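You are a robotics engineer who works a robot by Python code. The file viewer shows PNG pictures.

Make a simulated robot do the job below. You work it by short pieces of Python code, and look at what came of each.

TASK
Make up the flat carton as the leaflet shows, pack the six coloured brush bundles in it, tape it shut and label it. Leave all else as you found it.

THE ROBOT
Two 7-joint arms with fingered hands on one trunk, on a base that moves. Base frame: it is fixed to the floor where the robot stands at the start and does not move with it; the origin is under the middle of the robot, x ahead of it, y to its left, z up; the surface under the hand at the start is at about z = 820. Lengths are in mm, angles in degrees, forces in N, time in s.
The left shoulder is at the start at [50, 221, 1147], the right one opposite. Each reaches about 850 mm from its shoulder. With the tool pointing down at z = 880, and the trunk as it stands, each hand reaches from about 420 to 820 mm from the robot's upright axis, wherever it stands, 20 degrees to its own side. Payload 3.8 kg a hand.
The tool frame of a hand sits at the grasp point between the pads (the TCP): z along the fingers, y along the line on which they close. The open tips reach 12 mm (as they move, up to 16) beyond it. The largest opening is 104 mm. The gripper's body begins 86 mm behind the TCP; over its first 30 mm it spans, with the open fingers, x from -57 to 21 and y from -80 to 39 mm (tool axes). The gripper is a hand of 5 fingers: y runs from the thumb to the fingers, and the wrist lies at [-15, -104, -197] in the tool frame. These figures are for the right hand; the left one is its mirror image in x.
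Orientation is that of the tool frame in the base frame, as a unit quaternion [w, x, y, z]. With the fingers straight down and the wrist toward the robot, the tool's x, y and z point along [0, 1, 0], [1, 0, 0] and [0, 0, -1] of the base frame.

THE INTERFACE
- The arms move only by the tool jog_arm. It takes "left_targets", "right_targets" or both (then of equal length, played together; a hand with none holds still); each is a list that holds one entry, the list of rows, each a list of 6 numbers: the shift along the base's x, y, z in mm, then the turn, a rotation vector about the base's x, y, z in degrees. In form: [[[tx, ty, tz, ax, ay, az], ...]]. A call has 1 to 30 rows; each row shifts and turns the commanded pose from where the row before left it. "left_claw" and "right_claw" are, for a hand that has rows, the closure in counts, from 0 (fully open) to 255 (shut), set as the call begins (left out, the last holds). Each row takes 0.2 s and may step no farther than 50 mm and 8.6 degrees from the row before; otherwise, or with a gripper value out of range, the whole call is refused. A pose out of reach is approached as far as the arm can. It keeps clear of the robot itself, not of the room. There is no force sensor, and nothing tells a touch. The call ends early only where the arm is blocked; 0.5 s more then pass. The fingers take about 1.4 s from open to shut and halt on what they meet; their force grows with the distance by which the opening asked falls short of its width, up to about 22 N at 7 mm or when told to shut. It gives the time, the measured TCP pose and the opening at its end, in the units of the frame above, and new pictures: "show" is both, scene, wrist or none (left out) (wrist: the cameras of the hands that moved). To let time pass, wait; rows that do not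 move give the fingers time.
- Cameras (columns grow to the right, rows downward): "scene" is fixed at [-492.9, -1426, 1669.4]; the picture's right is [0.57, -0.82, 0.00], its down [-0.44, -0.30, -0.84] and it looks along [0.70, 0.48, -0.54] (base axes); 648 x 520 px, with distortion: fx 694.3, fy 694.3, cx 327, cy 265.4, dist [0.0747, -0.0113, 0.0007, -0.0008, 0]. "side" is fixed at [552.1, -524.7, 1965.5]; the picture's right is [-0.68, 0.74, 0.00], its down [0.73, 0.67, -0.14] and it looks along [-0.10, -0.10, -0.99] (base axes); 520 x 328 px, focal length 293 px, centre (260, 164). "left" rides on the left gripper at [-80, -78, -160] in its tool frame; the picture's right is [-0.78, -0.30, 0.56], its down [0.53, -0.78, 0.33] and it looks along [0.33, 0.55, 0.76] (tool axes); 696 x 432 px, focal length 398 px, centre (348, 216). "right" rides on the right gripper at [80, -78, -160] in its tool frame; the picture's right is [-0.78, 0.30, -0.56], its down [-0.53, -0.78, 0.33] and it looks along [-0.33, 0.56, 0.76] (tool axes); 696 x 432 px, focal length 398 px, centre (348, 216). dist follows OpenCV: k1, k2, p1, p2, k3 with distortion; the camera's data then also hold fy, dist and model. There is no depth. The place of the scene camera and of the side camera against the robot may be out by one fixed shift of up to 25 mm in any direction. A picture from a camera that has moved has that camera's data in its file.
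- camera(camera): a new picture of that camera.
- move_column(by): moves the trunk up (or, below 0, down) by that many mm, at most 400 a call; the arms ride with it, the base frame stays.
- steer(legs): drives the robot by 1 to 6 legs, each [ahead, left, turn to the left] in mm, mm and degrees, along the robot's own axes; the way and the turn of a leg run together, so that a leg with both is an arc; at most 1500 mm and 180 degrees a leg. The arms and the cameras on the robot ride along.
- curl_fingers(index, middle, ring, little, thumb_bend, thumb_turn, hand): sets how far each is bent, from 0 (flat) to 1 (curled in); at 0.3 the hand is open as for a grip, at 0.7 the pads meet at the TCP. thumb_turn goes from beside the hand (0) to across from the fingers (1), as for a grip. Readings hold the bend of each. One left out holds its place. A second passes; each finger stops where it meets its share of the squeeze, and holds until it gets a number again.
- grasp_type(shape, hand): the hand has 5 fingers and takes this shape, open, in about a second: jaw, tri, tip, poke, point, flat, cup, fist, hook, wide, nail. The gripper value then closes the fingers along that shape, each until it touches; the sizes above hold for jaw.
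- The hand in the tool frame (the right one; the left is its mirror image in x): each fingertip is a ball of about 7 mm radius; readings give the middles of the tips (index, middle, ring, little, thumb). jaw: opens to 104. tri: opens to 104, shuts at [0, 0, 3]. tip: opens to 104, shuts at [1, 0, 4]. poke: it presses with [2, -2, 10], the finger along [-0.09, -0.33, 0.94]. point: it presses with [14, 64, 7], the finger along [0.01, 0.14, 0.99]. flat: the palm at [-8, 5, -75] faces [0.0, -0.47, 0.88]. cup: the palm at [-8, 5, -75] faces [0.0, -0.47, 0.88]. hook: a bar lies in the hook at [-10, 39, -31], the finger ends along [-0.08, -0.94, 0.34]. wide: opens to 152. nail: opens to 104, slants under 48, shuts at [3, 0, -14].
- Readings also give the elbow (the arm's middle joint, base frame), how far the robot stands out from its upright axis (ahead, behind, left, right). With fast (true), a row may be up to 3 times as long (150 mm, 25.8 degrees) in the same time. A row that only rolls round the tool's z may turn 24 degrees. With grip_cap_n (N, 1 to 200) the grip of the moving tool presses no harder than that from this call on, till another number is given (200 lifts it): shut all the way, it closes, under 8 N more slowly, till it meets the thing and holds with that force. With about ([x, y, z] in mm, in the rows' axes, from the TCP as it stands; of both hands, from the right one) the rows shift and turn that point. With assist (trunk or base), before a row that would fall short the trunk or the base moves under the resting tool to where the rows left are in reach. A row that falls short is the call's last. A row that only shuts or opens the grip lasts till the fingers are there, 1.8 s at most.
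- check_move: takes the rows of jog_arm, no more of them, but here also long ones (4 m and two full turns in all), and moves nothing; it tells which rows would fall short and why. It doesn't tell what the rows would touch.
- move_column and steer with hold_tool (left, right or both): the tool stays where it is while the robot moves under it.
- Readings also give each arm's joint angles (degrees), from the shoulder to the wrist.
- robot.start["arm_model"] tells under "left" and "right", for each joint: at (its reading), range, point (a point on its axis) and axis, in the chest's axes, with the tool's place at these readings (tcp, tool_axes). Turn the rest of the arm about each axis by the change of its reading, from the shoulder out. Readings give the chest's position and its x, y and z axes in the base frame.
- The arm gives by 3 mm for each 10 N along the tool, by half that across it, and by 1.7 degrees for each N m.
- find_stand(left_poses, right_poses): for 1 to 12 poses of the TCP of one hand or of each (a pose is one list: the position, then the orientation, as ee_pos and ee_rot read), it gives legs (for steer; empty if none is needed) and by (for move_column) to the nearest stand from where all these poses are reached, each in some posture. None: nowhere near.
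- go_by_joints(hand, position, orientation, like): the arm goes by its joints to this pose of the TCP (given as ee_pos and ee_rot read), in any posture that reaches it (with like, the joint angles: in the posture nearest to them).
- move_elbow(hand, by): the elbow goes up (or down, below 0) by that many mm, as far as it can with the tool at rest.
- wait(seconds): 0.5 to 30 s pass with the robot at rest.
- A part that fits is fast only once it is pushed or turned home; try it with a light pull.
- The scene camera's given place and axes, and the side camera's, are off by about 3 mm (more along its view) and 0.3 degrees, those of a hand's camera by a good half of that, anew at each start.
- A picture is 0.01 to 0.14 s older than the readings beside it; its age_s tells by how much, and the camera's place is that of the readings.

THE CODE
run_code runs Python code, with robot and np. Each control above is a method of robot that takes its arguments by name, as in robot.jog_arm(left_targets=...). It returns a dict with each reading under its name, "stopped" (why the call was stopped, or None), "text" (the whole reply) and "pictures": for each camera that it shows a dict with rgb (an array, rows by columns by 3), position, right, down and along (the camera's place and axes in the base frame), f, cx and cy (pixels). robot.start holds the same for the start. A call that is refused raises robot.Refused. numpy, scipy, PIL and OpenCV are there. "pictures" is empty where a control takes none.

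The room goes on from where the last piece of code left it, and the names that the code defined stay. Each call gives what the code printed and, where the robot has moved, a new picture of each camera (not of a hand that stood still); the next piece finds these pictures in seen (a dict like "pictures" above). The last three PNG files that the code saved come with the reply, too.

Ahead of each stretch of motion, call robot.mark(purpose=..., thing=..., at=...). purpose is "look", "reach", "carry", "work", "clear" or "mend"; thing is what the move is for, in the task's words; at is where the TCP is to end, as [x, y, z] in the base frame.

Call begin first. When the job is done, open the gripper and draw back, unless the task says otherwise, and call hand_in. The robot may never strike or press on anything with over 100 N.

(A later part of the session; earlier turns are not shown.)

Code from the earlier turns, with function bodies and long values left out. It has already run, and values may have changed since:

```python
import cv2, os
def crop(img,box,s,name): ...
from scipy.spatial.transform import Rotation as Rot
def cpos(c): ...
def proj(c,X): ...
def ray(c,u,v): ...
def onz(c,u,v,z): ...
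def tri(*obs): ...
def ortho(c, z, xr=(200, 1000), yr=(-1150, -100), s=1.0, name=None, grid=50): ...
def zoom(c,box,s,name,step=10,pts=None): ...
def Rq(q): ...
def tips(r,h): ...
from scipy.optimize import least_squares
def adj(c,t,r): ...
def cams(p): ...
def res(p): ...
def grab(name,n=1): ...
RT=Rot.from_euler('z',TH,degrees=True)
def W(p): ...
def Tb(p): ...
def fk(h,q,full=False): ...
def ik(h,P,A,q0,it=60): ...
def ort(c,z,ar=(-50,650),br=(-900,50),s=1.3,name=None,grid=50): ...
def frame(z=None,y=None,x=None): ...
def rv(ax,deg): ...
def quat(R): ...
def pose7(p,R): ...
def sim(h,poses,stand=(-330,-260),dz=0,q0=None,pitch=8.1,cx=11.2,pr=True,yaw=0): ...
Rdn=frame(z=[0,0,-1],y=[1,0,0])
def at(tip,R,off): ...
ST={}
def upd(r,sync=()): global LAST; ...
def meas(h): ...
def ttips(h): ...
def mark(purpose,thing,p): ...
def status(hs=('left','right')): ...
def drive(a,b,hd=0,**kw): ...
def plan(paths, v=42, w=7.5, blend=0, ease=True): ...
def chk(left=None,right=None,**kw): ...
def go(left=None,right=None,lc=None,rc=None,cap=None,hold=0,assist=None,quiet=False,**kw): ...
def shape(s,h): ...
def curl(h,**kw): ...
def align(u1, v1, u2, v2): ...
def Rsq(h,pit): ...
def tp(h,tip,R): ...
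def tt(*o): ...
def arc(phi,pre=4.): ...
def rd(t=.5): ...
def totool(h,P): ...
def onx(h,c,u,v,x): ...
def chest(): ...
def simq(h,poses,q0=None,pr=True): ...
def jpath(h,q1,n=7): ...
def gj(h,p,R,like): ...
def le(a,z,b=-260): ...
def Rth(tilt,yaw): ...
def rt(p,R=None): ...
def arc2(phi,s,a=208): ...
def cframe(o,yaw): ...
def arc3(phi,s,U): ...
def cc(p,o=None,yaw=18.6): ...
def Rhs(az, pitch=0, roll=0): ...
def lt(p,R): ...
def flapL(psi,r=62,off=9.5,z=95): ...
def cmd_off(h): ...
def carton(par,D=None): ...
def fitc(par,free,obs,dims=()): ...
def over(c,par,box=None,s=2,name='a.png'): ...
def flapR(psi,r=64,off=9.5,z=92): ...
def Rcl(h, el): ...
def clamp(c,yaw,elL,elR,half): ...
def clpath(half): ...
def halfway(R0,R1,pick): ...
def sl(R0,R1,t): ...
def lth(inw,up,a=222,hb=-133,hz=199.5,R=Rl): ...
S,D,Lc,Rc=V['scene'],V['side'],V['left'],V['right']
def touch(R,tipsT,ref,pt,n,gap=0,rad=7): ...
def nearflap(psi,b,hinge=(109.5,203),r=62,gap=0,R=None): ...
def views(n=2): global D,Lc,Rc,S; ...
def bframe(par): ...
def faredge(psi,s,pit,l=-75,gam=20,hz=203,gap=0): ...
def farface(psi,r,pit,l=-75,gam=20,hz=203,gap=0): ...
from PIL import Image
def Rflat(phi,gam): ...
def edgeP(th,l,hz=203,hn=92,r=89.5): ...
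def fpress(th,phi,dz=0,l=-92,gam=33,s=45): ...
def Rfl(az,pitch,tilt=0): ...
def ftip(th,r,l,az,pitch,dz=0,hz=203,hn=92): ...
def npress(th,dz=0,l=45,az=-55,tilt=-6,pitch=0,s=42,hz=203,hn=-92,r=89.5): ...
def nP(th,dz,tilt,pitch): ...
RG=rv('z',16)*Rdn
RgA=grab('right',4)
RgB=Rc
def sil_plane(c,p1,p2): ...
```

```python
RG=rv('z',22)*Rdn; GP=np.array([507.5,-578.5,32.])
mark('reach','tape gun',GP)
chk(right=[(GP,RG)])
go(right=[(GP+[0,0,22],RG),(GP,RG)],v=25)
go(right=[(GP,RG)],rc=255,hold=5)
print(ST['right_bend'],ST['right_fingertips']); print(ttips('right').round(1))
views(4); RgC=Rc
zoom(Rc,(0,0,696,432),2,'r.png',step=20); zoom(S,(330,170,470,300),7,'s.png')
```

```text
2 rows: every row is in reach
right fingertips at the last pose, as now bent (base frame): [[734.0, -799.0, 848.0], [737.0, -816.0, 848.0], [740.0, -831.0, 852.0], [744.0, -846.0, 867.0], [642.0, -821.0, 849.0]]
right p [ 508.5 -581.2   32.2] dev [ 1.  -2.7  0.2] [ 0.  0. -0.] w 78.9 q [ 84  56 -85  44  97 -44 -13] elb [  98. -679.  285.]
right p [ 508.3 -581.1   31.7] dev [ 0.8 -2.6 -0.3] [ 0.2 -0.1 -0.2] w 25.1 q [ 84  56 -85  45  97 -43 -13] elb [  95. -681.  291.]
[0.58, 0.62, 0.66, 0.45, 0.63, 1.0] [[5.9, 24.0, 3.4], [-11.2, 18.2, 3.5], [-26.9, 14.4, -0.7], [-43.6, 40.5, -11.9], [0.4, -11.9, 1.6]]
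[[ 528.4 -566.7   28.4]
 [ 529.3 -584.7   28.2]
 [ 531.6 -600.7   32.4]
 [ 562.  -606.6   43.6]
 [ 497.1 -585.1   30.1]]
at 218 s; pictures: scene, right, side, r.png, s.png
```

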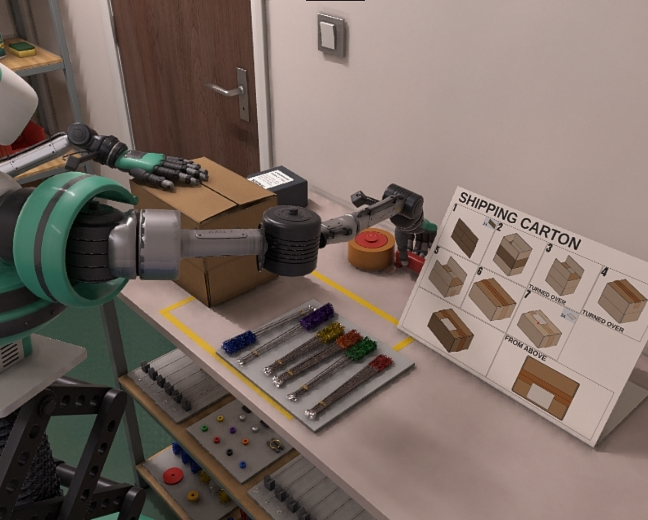

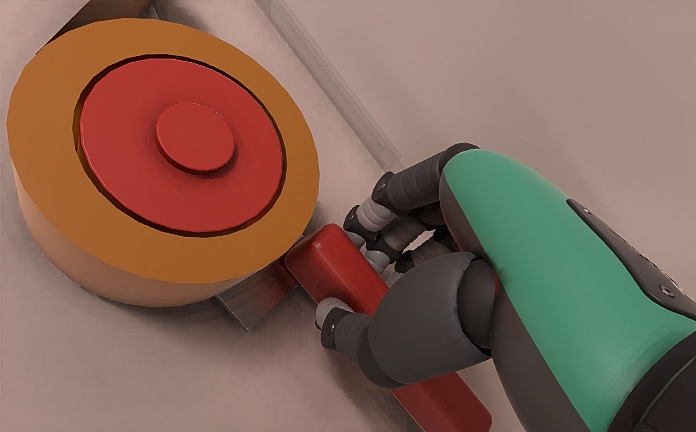

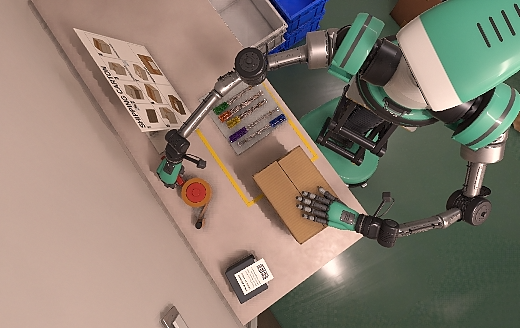

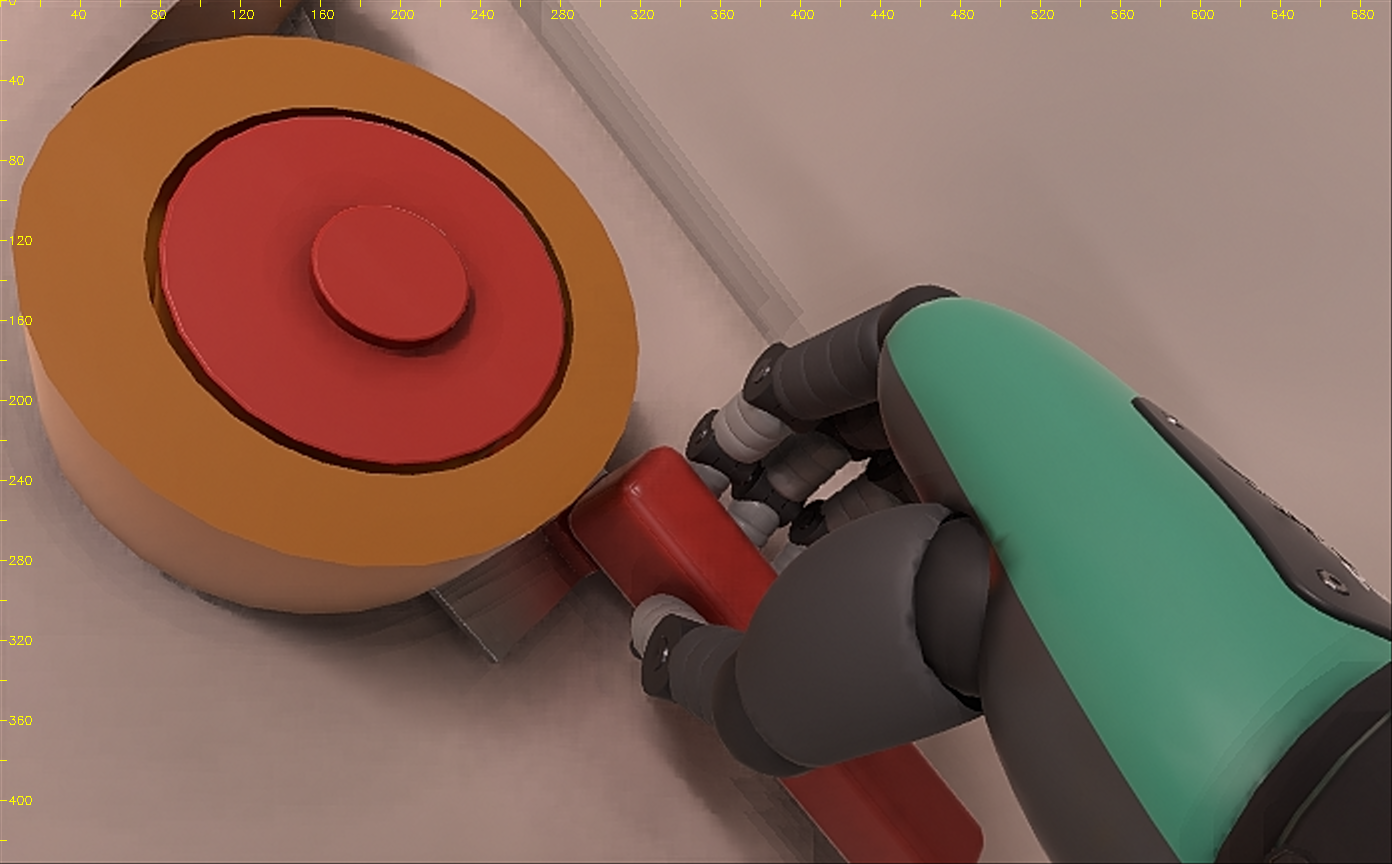

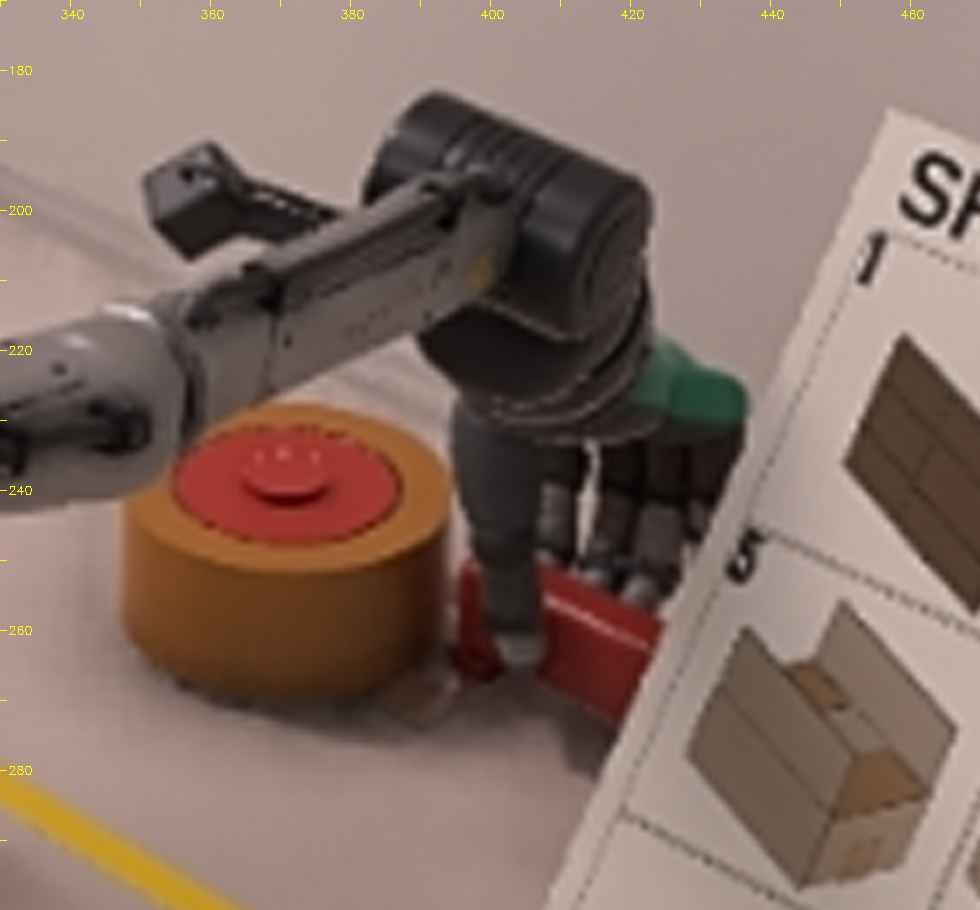

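```python
GRIP0=meas('right')
mark('carry','tape gun',GP+[0,0,18])
go(right=[(GP+[-3,0,18],RG)],v=10)
print(ST['right_bend'],ST['right_fingertips'])
views(4); RgD=Rc
zoom(Rc,(0,0,696,432),2,'r.png',step=20); zoom(S,(330,170,470,300),7,'s.png')
```

```text
right p [ 506.  -580.6   49.3] dev [ 1.5 -2.1 -0.7] [ 0.1 -0.2 -0.2] w 23.9 q [ 86  58 -85  48  95 -45 -10] elb [  92. -685.  295.]
[0.59, 0.63, 0.66, 0.45, 0.63, 1.0] [[7.0, 22.7, 2.9], [-9.4, 16.9, 3.3], [-27.0, 13.7, -1.1], [-43.6, 40.5, -11.9], [-0.6, -13.4, 1.6]]
at 219 s; pictures: scene, right, side, r.png, s.png
```

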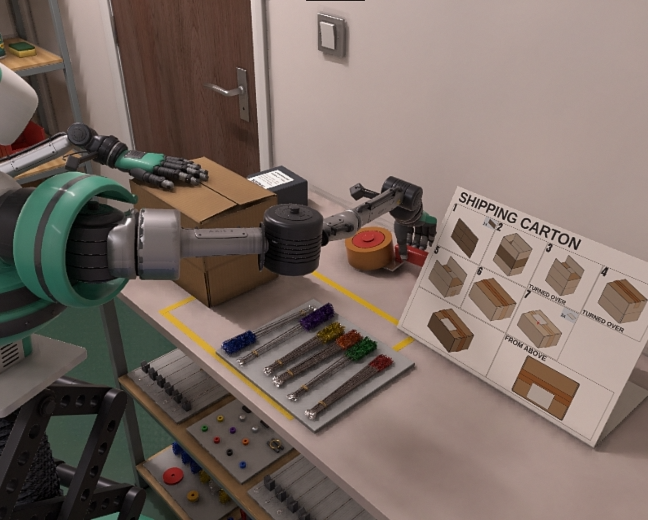

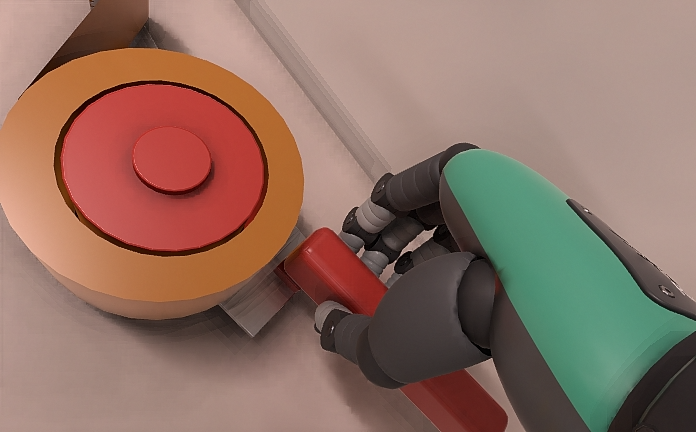

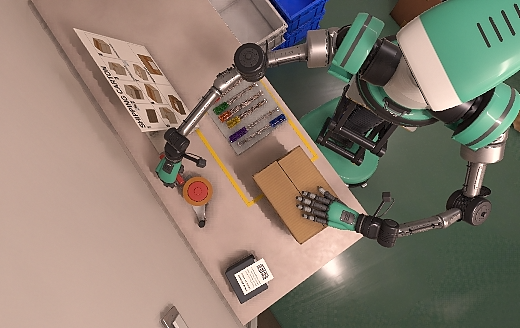

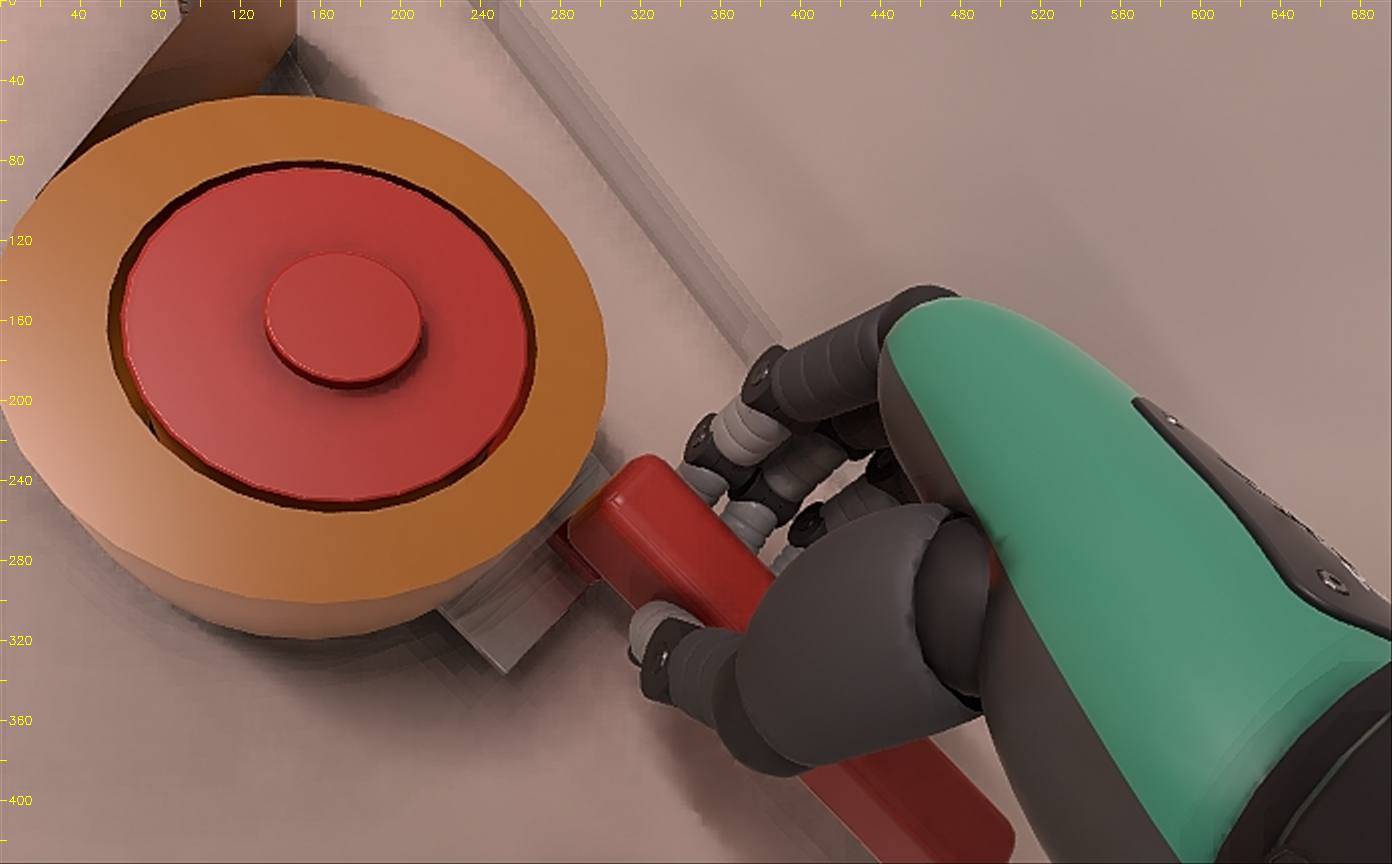

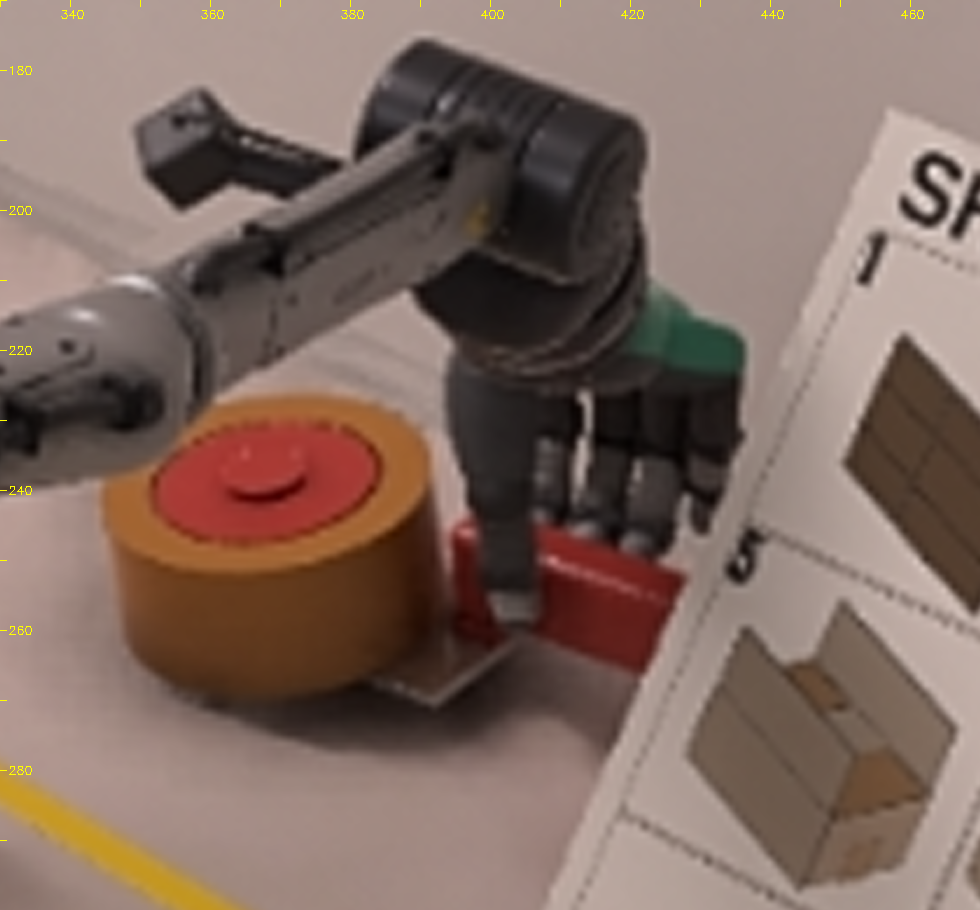

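```python
# gun frame = table frame as it first lay, origin at roller centre (mid-plane)
G0=np.array([541.6,-386.4,30.])
GF=dict(knob=[485.3,-492.8,58.5],plate=[473.7,-568.7,4.1],neck=[497.6,-565.3,19.2],roller=[541.6,-386.4,54.8],btop=[516.1,-399,55.1],bbot=[516.3,-399.2,6.3],broot=[526.8,-405.6,54.1])
GF={k:np.array(v)-G0 for k,v in GF.items()}
def circ(c,r,n=36): t=np.linspace(0,2*np.pi,n); return np.array(c)+r*np.c_[np.cos(t),np.sin(t),0*t]
def gunlines():
    k=GF['knob']; hb=lambda b,da,z: np.array([513.2+(-570-b)*.04+da,b,z])-G0
    Ls=[circ([k[0],k[1],24],55),circ([k[0],k[1],-24],55),circ(k,13),circ([k[0],k[1],25],36.5),circ([0,0,25],12.5),circ([0,0,-25],12.5),np.array([GF['broot'],GF['btop'],GF['bbot']]),np.array([GF['plate']+[0,25,0],GF['plate'],GF['plate']+[25,3,0]])]
    for z in(14.5,47.5): Ls.append(np.array([hb(-551,-11.5,z),hb(-551,11.5,z),hb(-683,11.5,z),hb(-683,-11.5,z),hb(-551,-11.5,z)]))
    return Ls
def gover(c,g,box=None,s=2,name='a.png',par=None):
    box=box or (0,0,c['rgb'].shape[1],c['rgb'].shape[0]); im=zoom(c,box,s,None,step=20)
    for q,cl,col in [(g[0]+g[1].apply(q),False,(0,255,255)) for q in gunlines()]+([(np.array(q),True,(0,255,0)) for q in carton(par)[1]] if par else []):
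        X=W(q)
        if ((X-cpos(c))@c['along']).min()<20: continue
        cv2.polylines(im,[((proj(c,X)-box[:2])*s).astype(np.int32)],cl,col,1,cv2.LINE_AA)
    Image.fromarray(im).save(name)
def redblob(c,u,v):
    im=c['rgb'].astype(float); m=((im[...,0]>2.0*im[...,1])&(im[...,0]>70)&(im[...,2]>.75*im[...,1])).astype(np.uint8)
    n,lab=cv2.connectedComponents(m); m=(lab==lab[int(v),int(u)]).astype(np.uint8)
    return max(cv2.findContours(m,cv2.RETR_EXTERNAL,cv2.CHAIN_APPROX_NONE)[0],key=len)[:,0,:].astype(float)
def gfit(g,pts=(),hubs=(),rhub=36.5):
    def mk(x): return (g[0]+x[:3],Rot.from_rotvec(x[3:]/100)*g[1])
    def res(x):
        p,R=mk(x); r=[]
        for n,c,u,v in pts:
            X=W(p+R.apply(GF[n])); r+=list((proj(c,X)-[u,v])*np.linalg.norm(X-cpos(c))/c['f'])
        for c,ct in hubs:
            o=Tb(cpos(c)); ct=ct[::max(1,len(ct)//24)]; d=RT.inv().apply(np.array([ray(c,*q) for q in ct])); ol=R.inv().apply(o-p); dl=R.inv().apply(d)
            X=ol+dl*((25-ol[2])/dl[:,2])[:,None]; r+=list(.5*(np.linalg.norm(X[:,:2]-GF['knob'][:2],axis=1)-rhub))
        return np.r_[r,x*.01]
    s=least_squares(res,np.zeros(6),loss='soft_l1',f_scale=1.5); print('rms',np.sqrt(np.mean(s.fun**2)).round(2)); return mk(s.x)
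g0=(G0,Rot.identity())
for c,uv in((RgB,(137,194)),(RgC,(195,136))):
    ct=redblob(c,*uv); X=np.array([Tb(onz(c,u,v,820+55)) for u,v in ct]); cen=(X.max(0)+X.min(0))/2; print(cen,np.linalg.norm(X-cen,axis=1).mean())
gC=gfit(g0,[('knob',RgC,195,136),('plate',RgC,248,331),('neck',RgC,290,288)],[(RgC,redblob(RgC,195,136))]); print(gC[0],np.degrees(gC[1].as_rotvec()))
gD=gfit(g0,[('knob',RgD,172,158),('plate',RgD,253,337),('neck',RgD,293,293)],[(RgD,redblob(RgD,172,158))]); print(gD[0],np.degrees(gD[1].as_rotvec()))
rd(); views(3)
print(np.abs(Rc['rgb'].astype(float)-RgD['rgb']).mean(), redblob(Rc,172,158).mean(0),redblob(RgD,172,158).mean(0))
gover(Rc,gD,None,2,'r.png'); gover(RgC,gC,None,1.5,'c.png')
```

```text
[ 484.3 -494.2   55. ] 35.42956571906077
[ 483.2 -494.7   55. ] 35.337802628258046
rms 0.15
[ 544.3 -388.8   24.5] [-0.8 -0.  -1.6]
rms 0.19
[ 535.6 -388.5   25.1] [-7.3 -7.3  0.6]
8.931299444799205 [161.7 167.6] [163.  165.4]
at 220 s; pictures: scene, side, r.png, c.png
```

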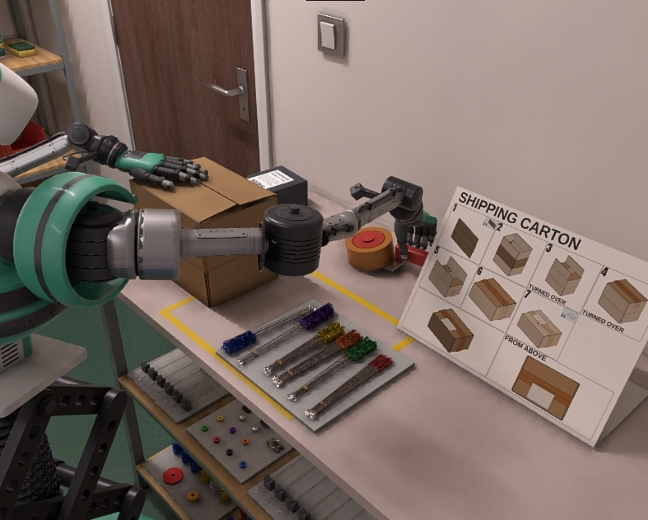

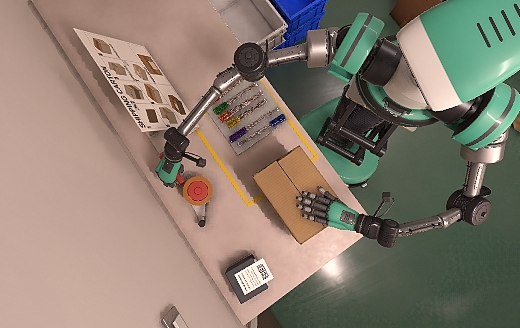

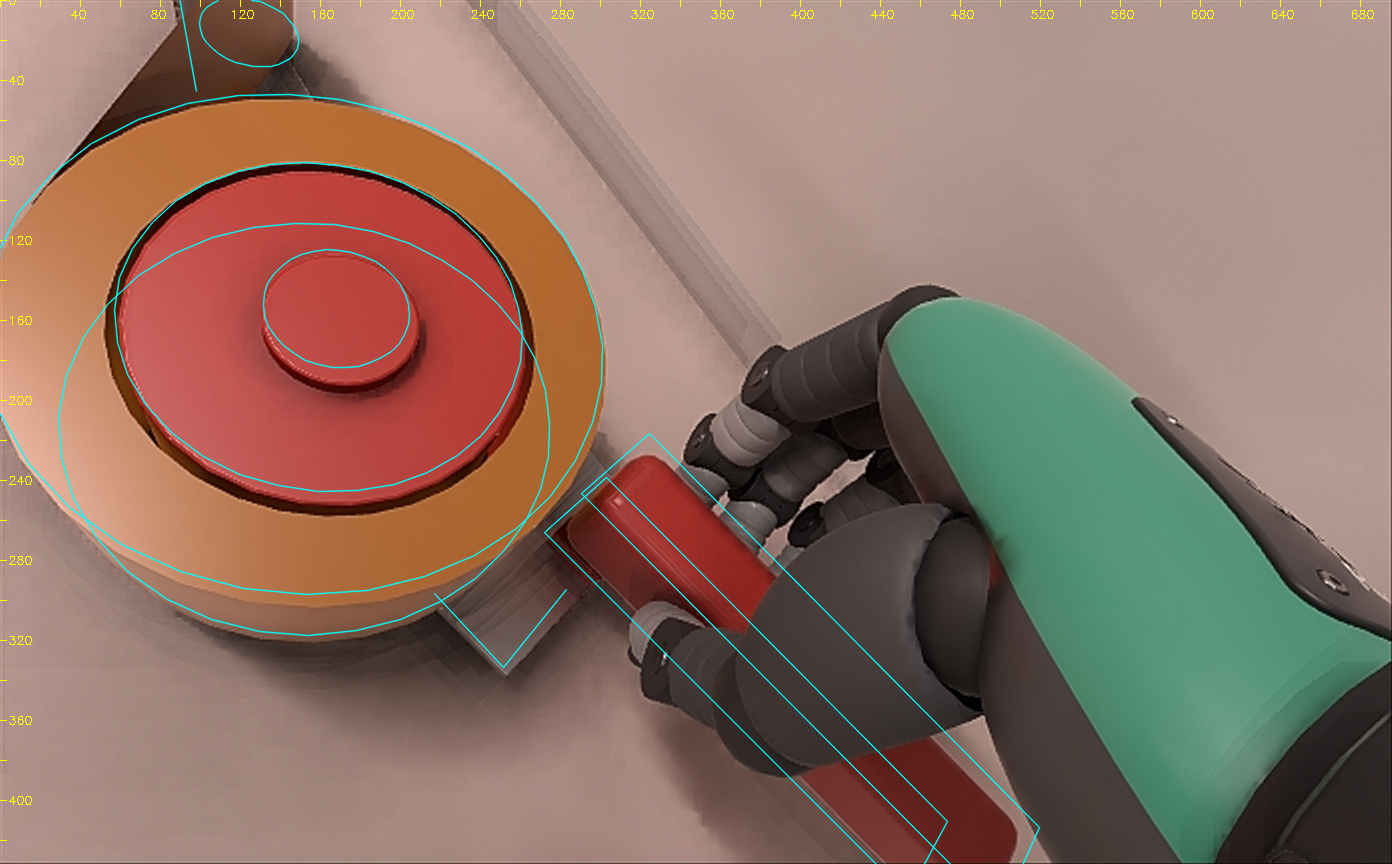

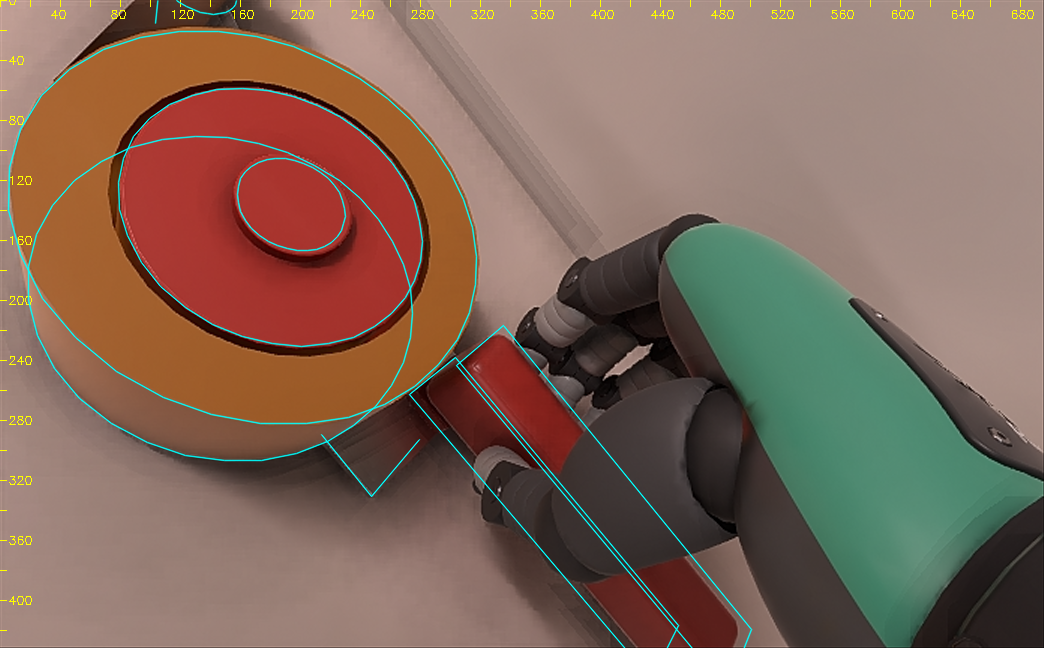

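```python
mark('mend','tape gun',[485,-494,19])
go(right=[(GP+[-1,0,-1],RG)],v=12,quiet=True)
go(right=[(GP+[-1,0,-1],RG)],rc=90,hold=2,quiet=True)
RW=rv('z',3)*Rdn
go(right=[(GP+[-1,0,45],RG),(np.array([492,-530,88.]),sl(RG,RW,.6)),(np.array([484,-495,82.]),RW)],rc=0,blend=1)
shape('wide','right')
views(3); RgE=Rc
zoom(Rc,(0,0,696,432),2,'r.png',step=20); ort(D,55,(400,620),(-760,-330),2.6,'o.png',grid=20)
print(ttips('right').round())
```

```text
right p [ 485.4 -498.    80.8] dev [ 1.4 -3.  -1.2] [-0.1 -0.1 -0.2] w 99.3 q [ 97  58 -97  68  68 -53  42] elb [  96. -678.  322.]
right wide [0.14, 0.18, 0.16, 0.07, 0.0, 1.0] [[5.2, 81.6, -12.9], [-10.3, 81.2, -11.7], [-27.6, 77.7, -13.6], [-44.2, 72.8, -31.9], [-0.5, -82.8, -13.6]]
[[ 567. -489.   93.]
 [ 567. -504.   92.]
 [ 564. -522.   94.]
 [ 560. -538.  112.]
 [ 403. -503.   94.]]
at 226 s; pictures: scene, right, side, r.png, o.png
```

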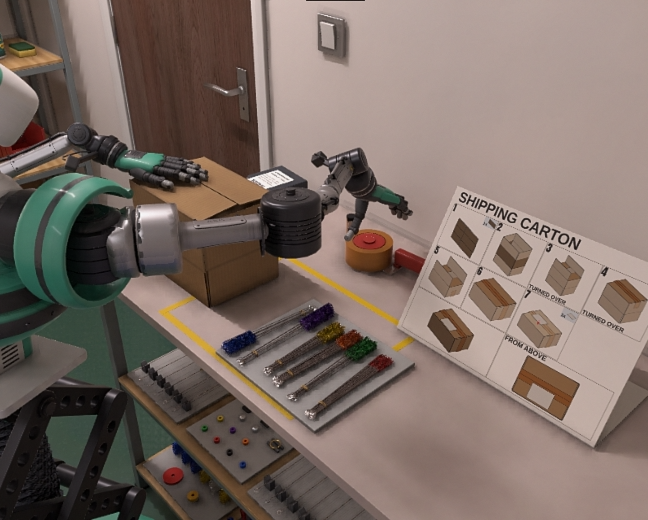

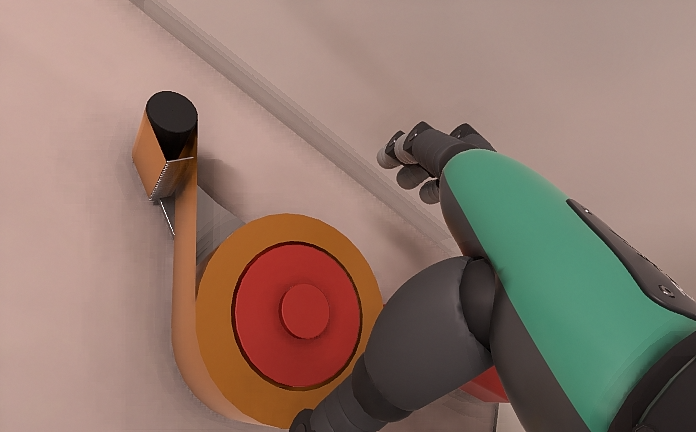

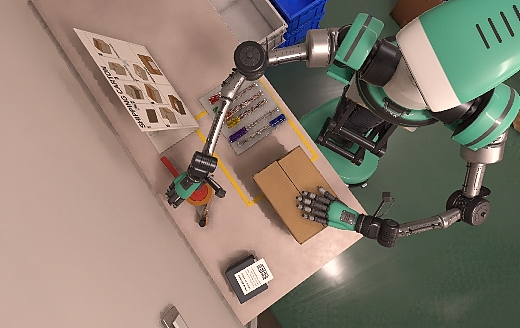

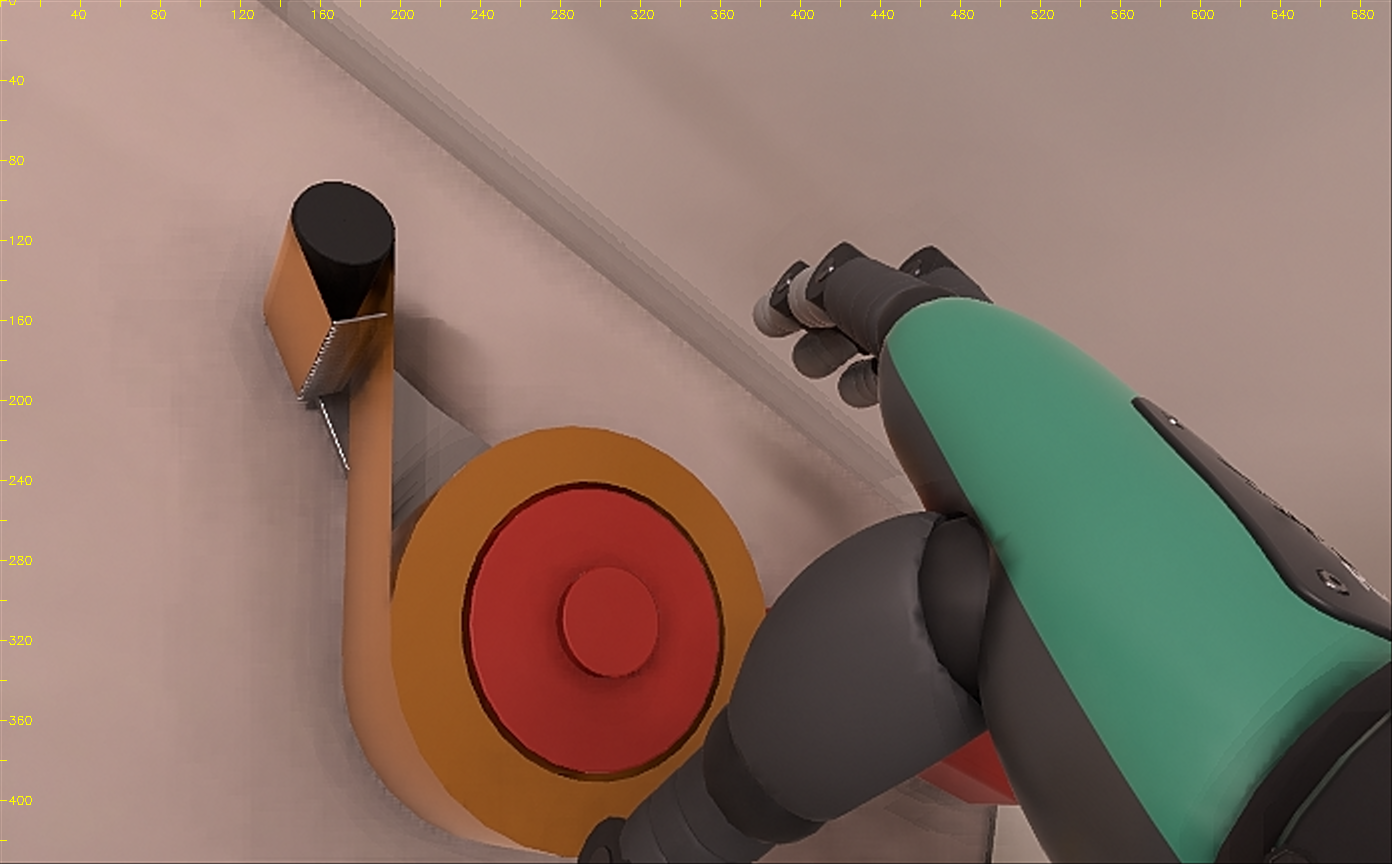

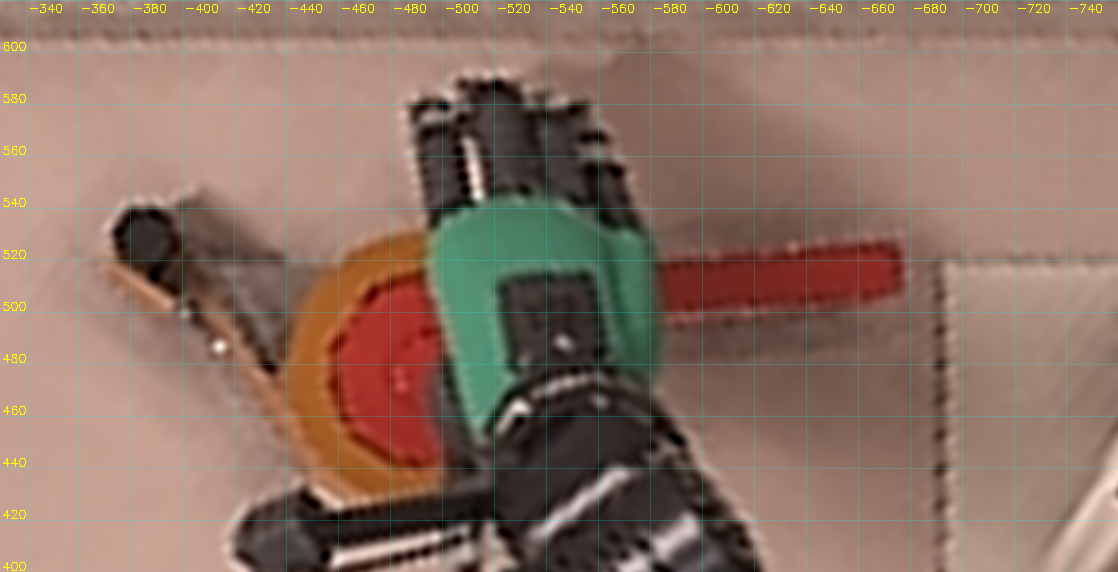

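```python
pts=[('knob',RgE,305,311),('roller',RgE,171.5,111.5),('btop',RgE,166,161),('broot',RgE,193,157),('bbot',RgE,150,199)]
gE=gfit(g0,pts,[(RgE,redblob(RgE,305,311))],rhub=35.4); print(gE[0],np.degrees(gE[1].as_rotvec()))
kc=Tb(onz(RgE,305,311,820+58.5)); ro=Tb(onz(RgE,171.5,111.5,820+54.8)); print(kc,ro)
yawg=np.degrees(np.arctan2(*(ro-kc)[[1,0]])-np.arctan2(106.4,56.3)); print(yawg)
RW=rv('z',yawg+3)*Rdn; WP=np.array([kc[0],kc[1]+1,19.])
mark('reach','tape gun',WP)
go(right=[(WP+[0,0,30],RW),(WP,RW)],v=25,rc=20)
go(right=[(WP,RW)],rc=255,hold=4)
print(ST['right_bend'],ST['right_fingertips']); print(ttips('right').round(1))
RgF=grab('right',3)
mark('carry','tape gun',WP+[0,0,25])
go(right=[(WP+[-4,0,25],RW)],v=14)
print(ST['right_bend'],ST['right_fingertips'])
views(3); RgG=Rc
zoom(RgF,(0,0,696,432),1.5,'f.png',step=20); zoom(Rc,(0,0,696,432),1.5,'r.png',step=20); zoom(S,(330,170,470,300),7,'s.png')
```

```text
rms 0.3
[ 524.9 -386.2   31.2] [ 0.3 -0.4  2.7]
[ 473.  -495.3   58.5] [ 525.7 -385.6   54.8]
2.2300200795276366
right p [ 475.3 -493.4   19.1] dev [2.3 0.9 0.1] [-0.   0.2 -0.1] w 139.8 q [ 90  57 -97  67  66 -45  43] elb [  99. -680.  298.]
right p [ 475.8 -493.2   19. ] dev [2.8 1.1 0. ] [ 0.   0.  -0.1] w 125.4 q [ 90  57 -97  67  66 -45  44] elb [  96. -679.  297.]
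[0.24, 0.29, 0.29, 0.29, 0.0, 1.0] [[6.8, 70.2, -4.9], [-10.7, 61.4, 3.3], [-27.1, 62.3, -0.7], [-43.2, 58.7, -20.9], [1.1, -73.0, -7.9]]
[[ 545.1 -480.2   23.9]
 [ 537.9 -498.4   15.7]
 [ 540.2 -514.6   19.7]
 [ 538.1 -531.    39.9]
 [ 403.  -498.5   26.9]]
right p [ 470.5 -497.7   43.7] dev [ 1.5 -3.4 -0.3] [-0.1 -0.1 -0.1] w 113.9 q [ 93  59 -98  71  66 -48  44] elb [  92. -688.  307.]
[0.3, 0.33, 0.32, 0.33, 0.15, 0.99] [[5.8, 61.5, 0.0], [-10.7, 55.4, 3.7], [-26.8, 57.5, 0.0], [-43.0, 56.0, -18.9], [0.2, -62.9, -1.3]]
at 230 s; pictures: scene, right, left, side, f.png, r.png, s.png
```

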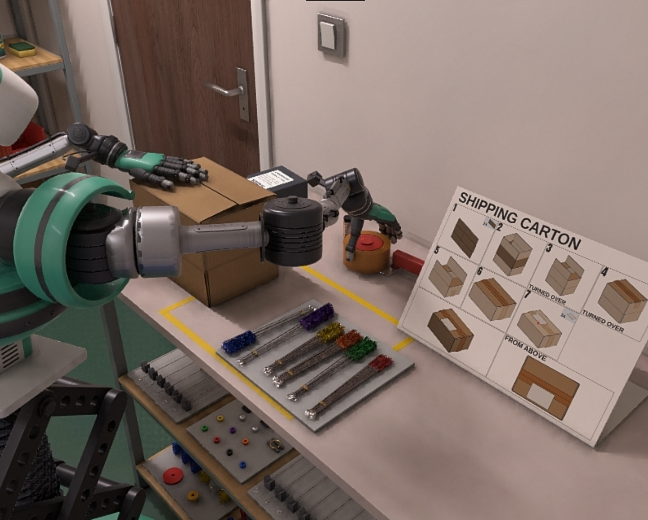

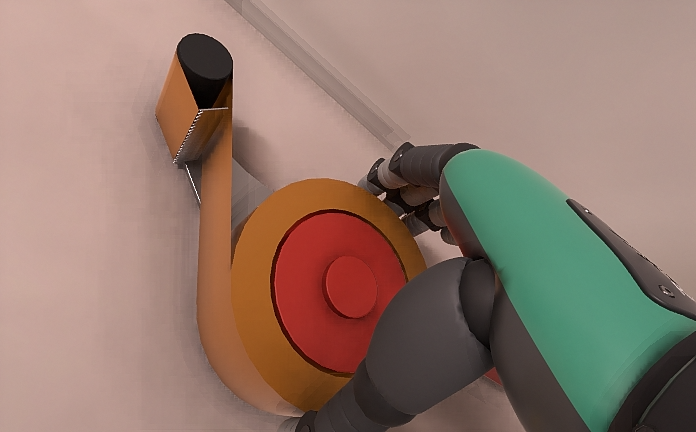

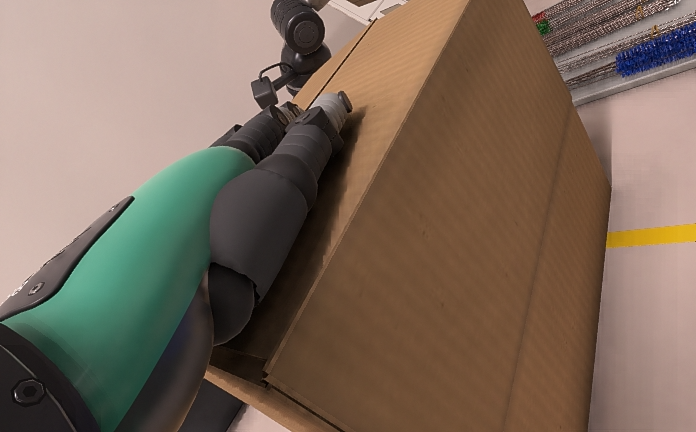

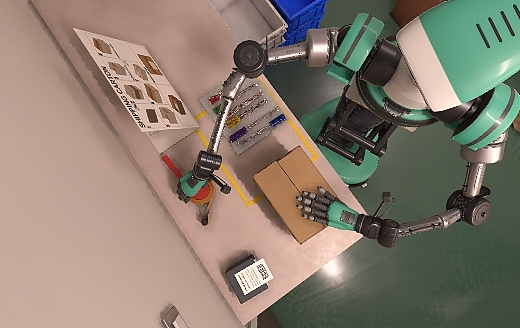

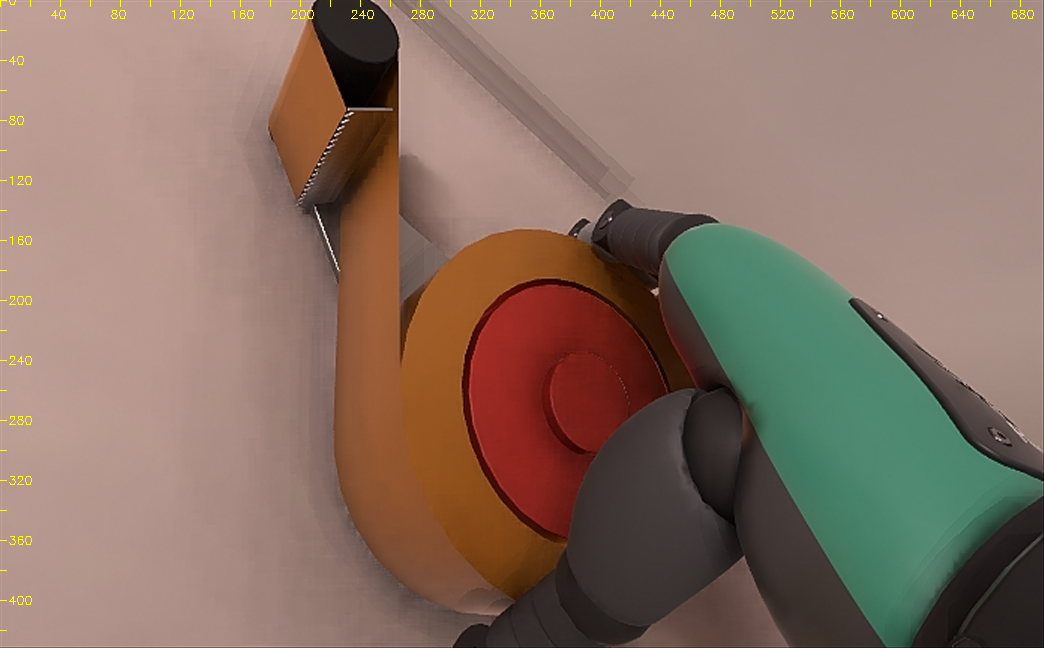

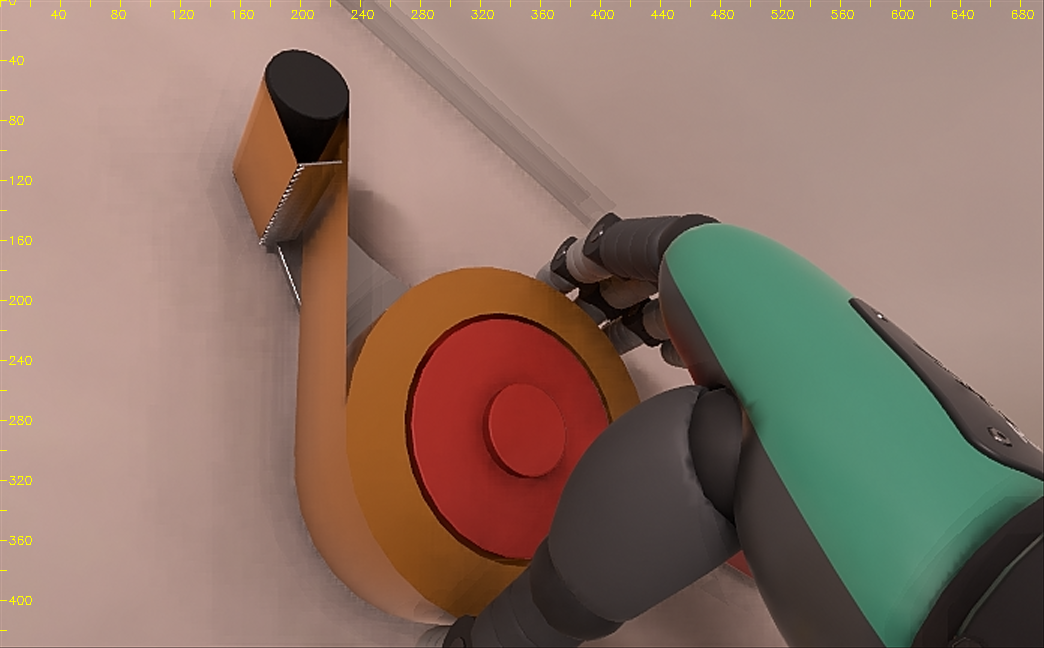

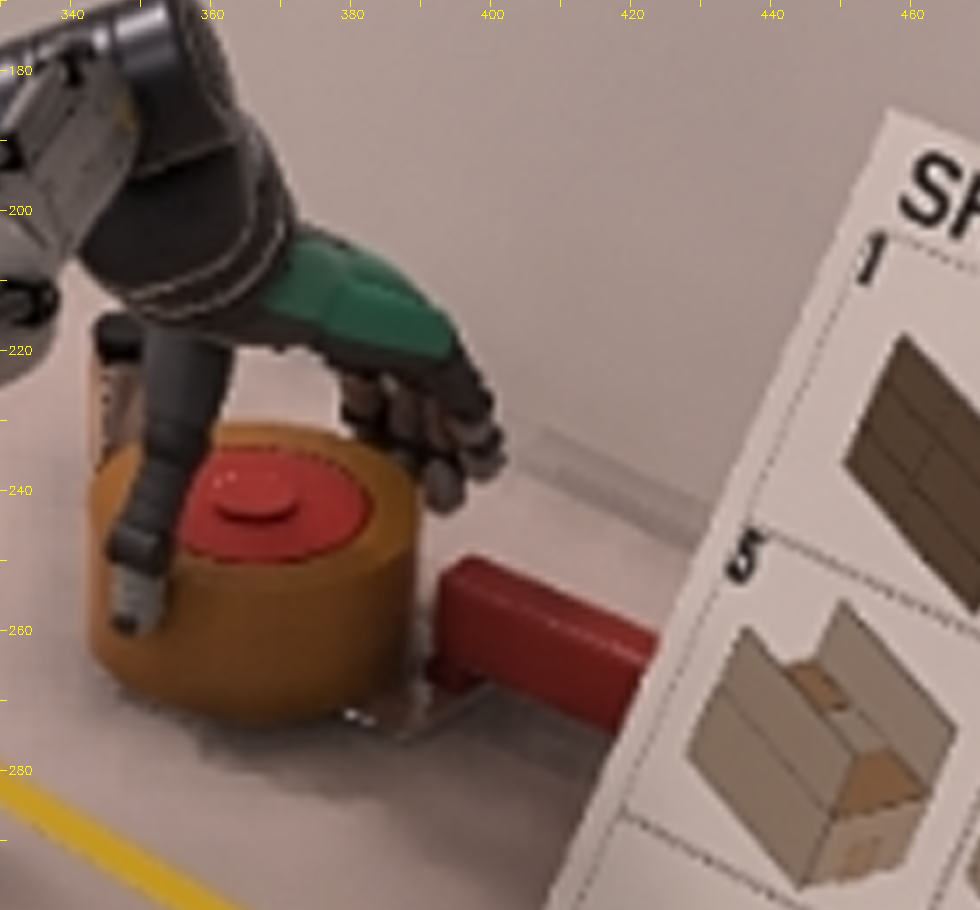

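```python
print(LAST['text'])
r=rd(); print(ST['right_bend'],ST['right_fingertips'])
```

```text
time_s: 230.2
left_ee_pos: [421.1, -365.7, 970.2]
left_ee_rot: [0.229, 0.956, 0.18, 0.044]
left_gripper_width: 0.1
left_shape: flat
left_bend: [0.0, 0.0, 0.0, 0.0, 0.32, 0.0]
left_fingertips: [[-11.8, 96.2, -24.2], [10.5, 105.6, -19.6], [32.8, 97.6, -23.5], [54.4, 76.5, -36.6], [-40.7, 56.5, -46.7]]
left_joint angles: [57.7, 35.3, -48.7, 103.9, 94.1, -54.3, -35.3]
left_elbow: [106.5, -14.1, 999.9]
right_ee_pos: [669.7, -724.0, 863.7]
right_ee_rot: [0.001, 0.75, 0.662, 0.0]
right_gripper_width: 113.9
right_shape: wide
right_bend: [0.3, 0.33, 0.32, 0.33, 0.15, 0.99]
right_fingertips: [[5.8, 61.5, 0.0], [-10.7, 55.4, 3.7], [-26.8, 57.5, 0.0], [-43.0, 56.0, -18.9], [0.2, -62.9, -1.3]]
right_joint angles: [93.3, 59.3, -98.1, 70.9, 66.5, -47.8, 43.5]
right_elbow: [259.7, -829.9, 1127.1]
right joints allow a turn about the tool's z of: [80.0, -60.0]
trunk travel left (down, up): [-226.0, 231.0]
robot x, y, heading: [-56.1, -435.5, 12.8]
stands out: [718.0, 390.0, 450.0, 516.0]
chest position: [-49.1, -430.6, 1153.2]
chest axes: [[0.966, 0.2176, -0.1399], [-0.2198, 0.9756, 0.0], [0.1364, 0.0307, 0.9902]]
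[0.32, 0.33, 0.36, 0.36, 0.38, 0.97] [[6.0, 58.6, 2.3], [-10.7, 55.4, 3.7], [-27.2, 52.9, -0.3], [-42.1, 52.2, -17.1], [0.6, -58.4, 0.3]]
at 231 s; pictures: scene, right, left, side
```

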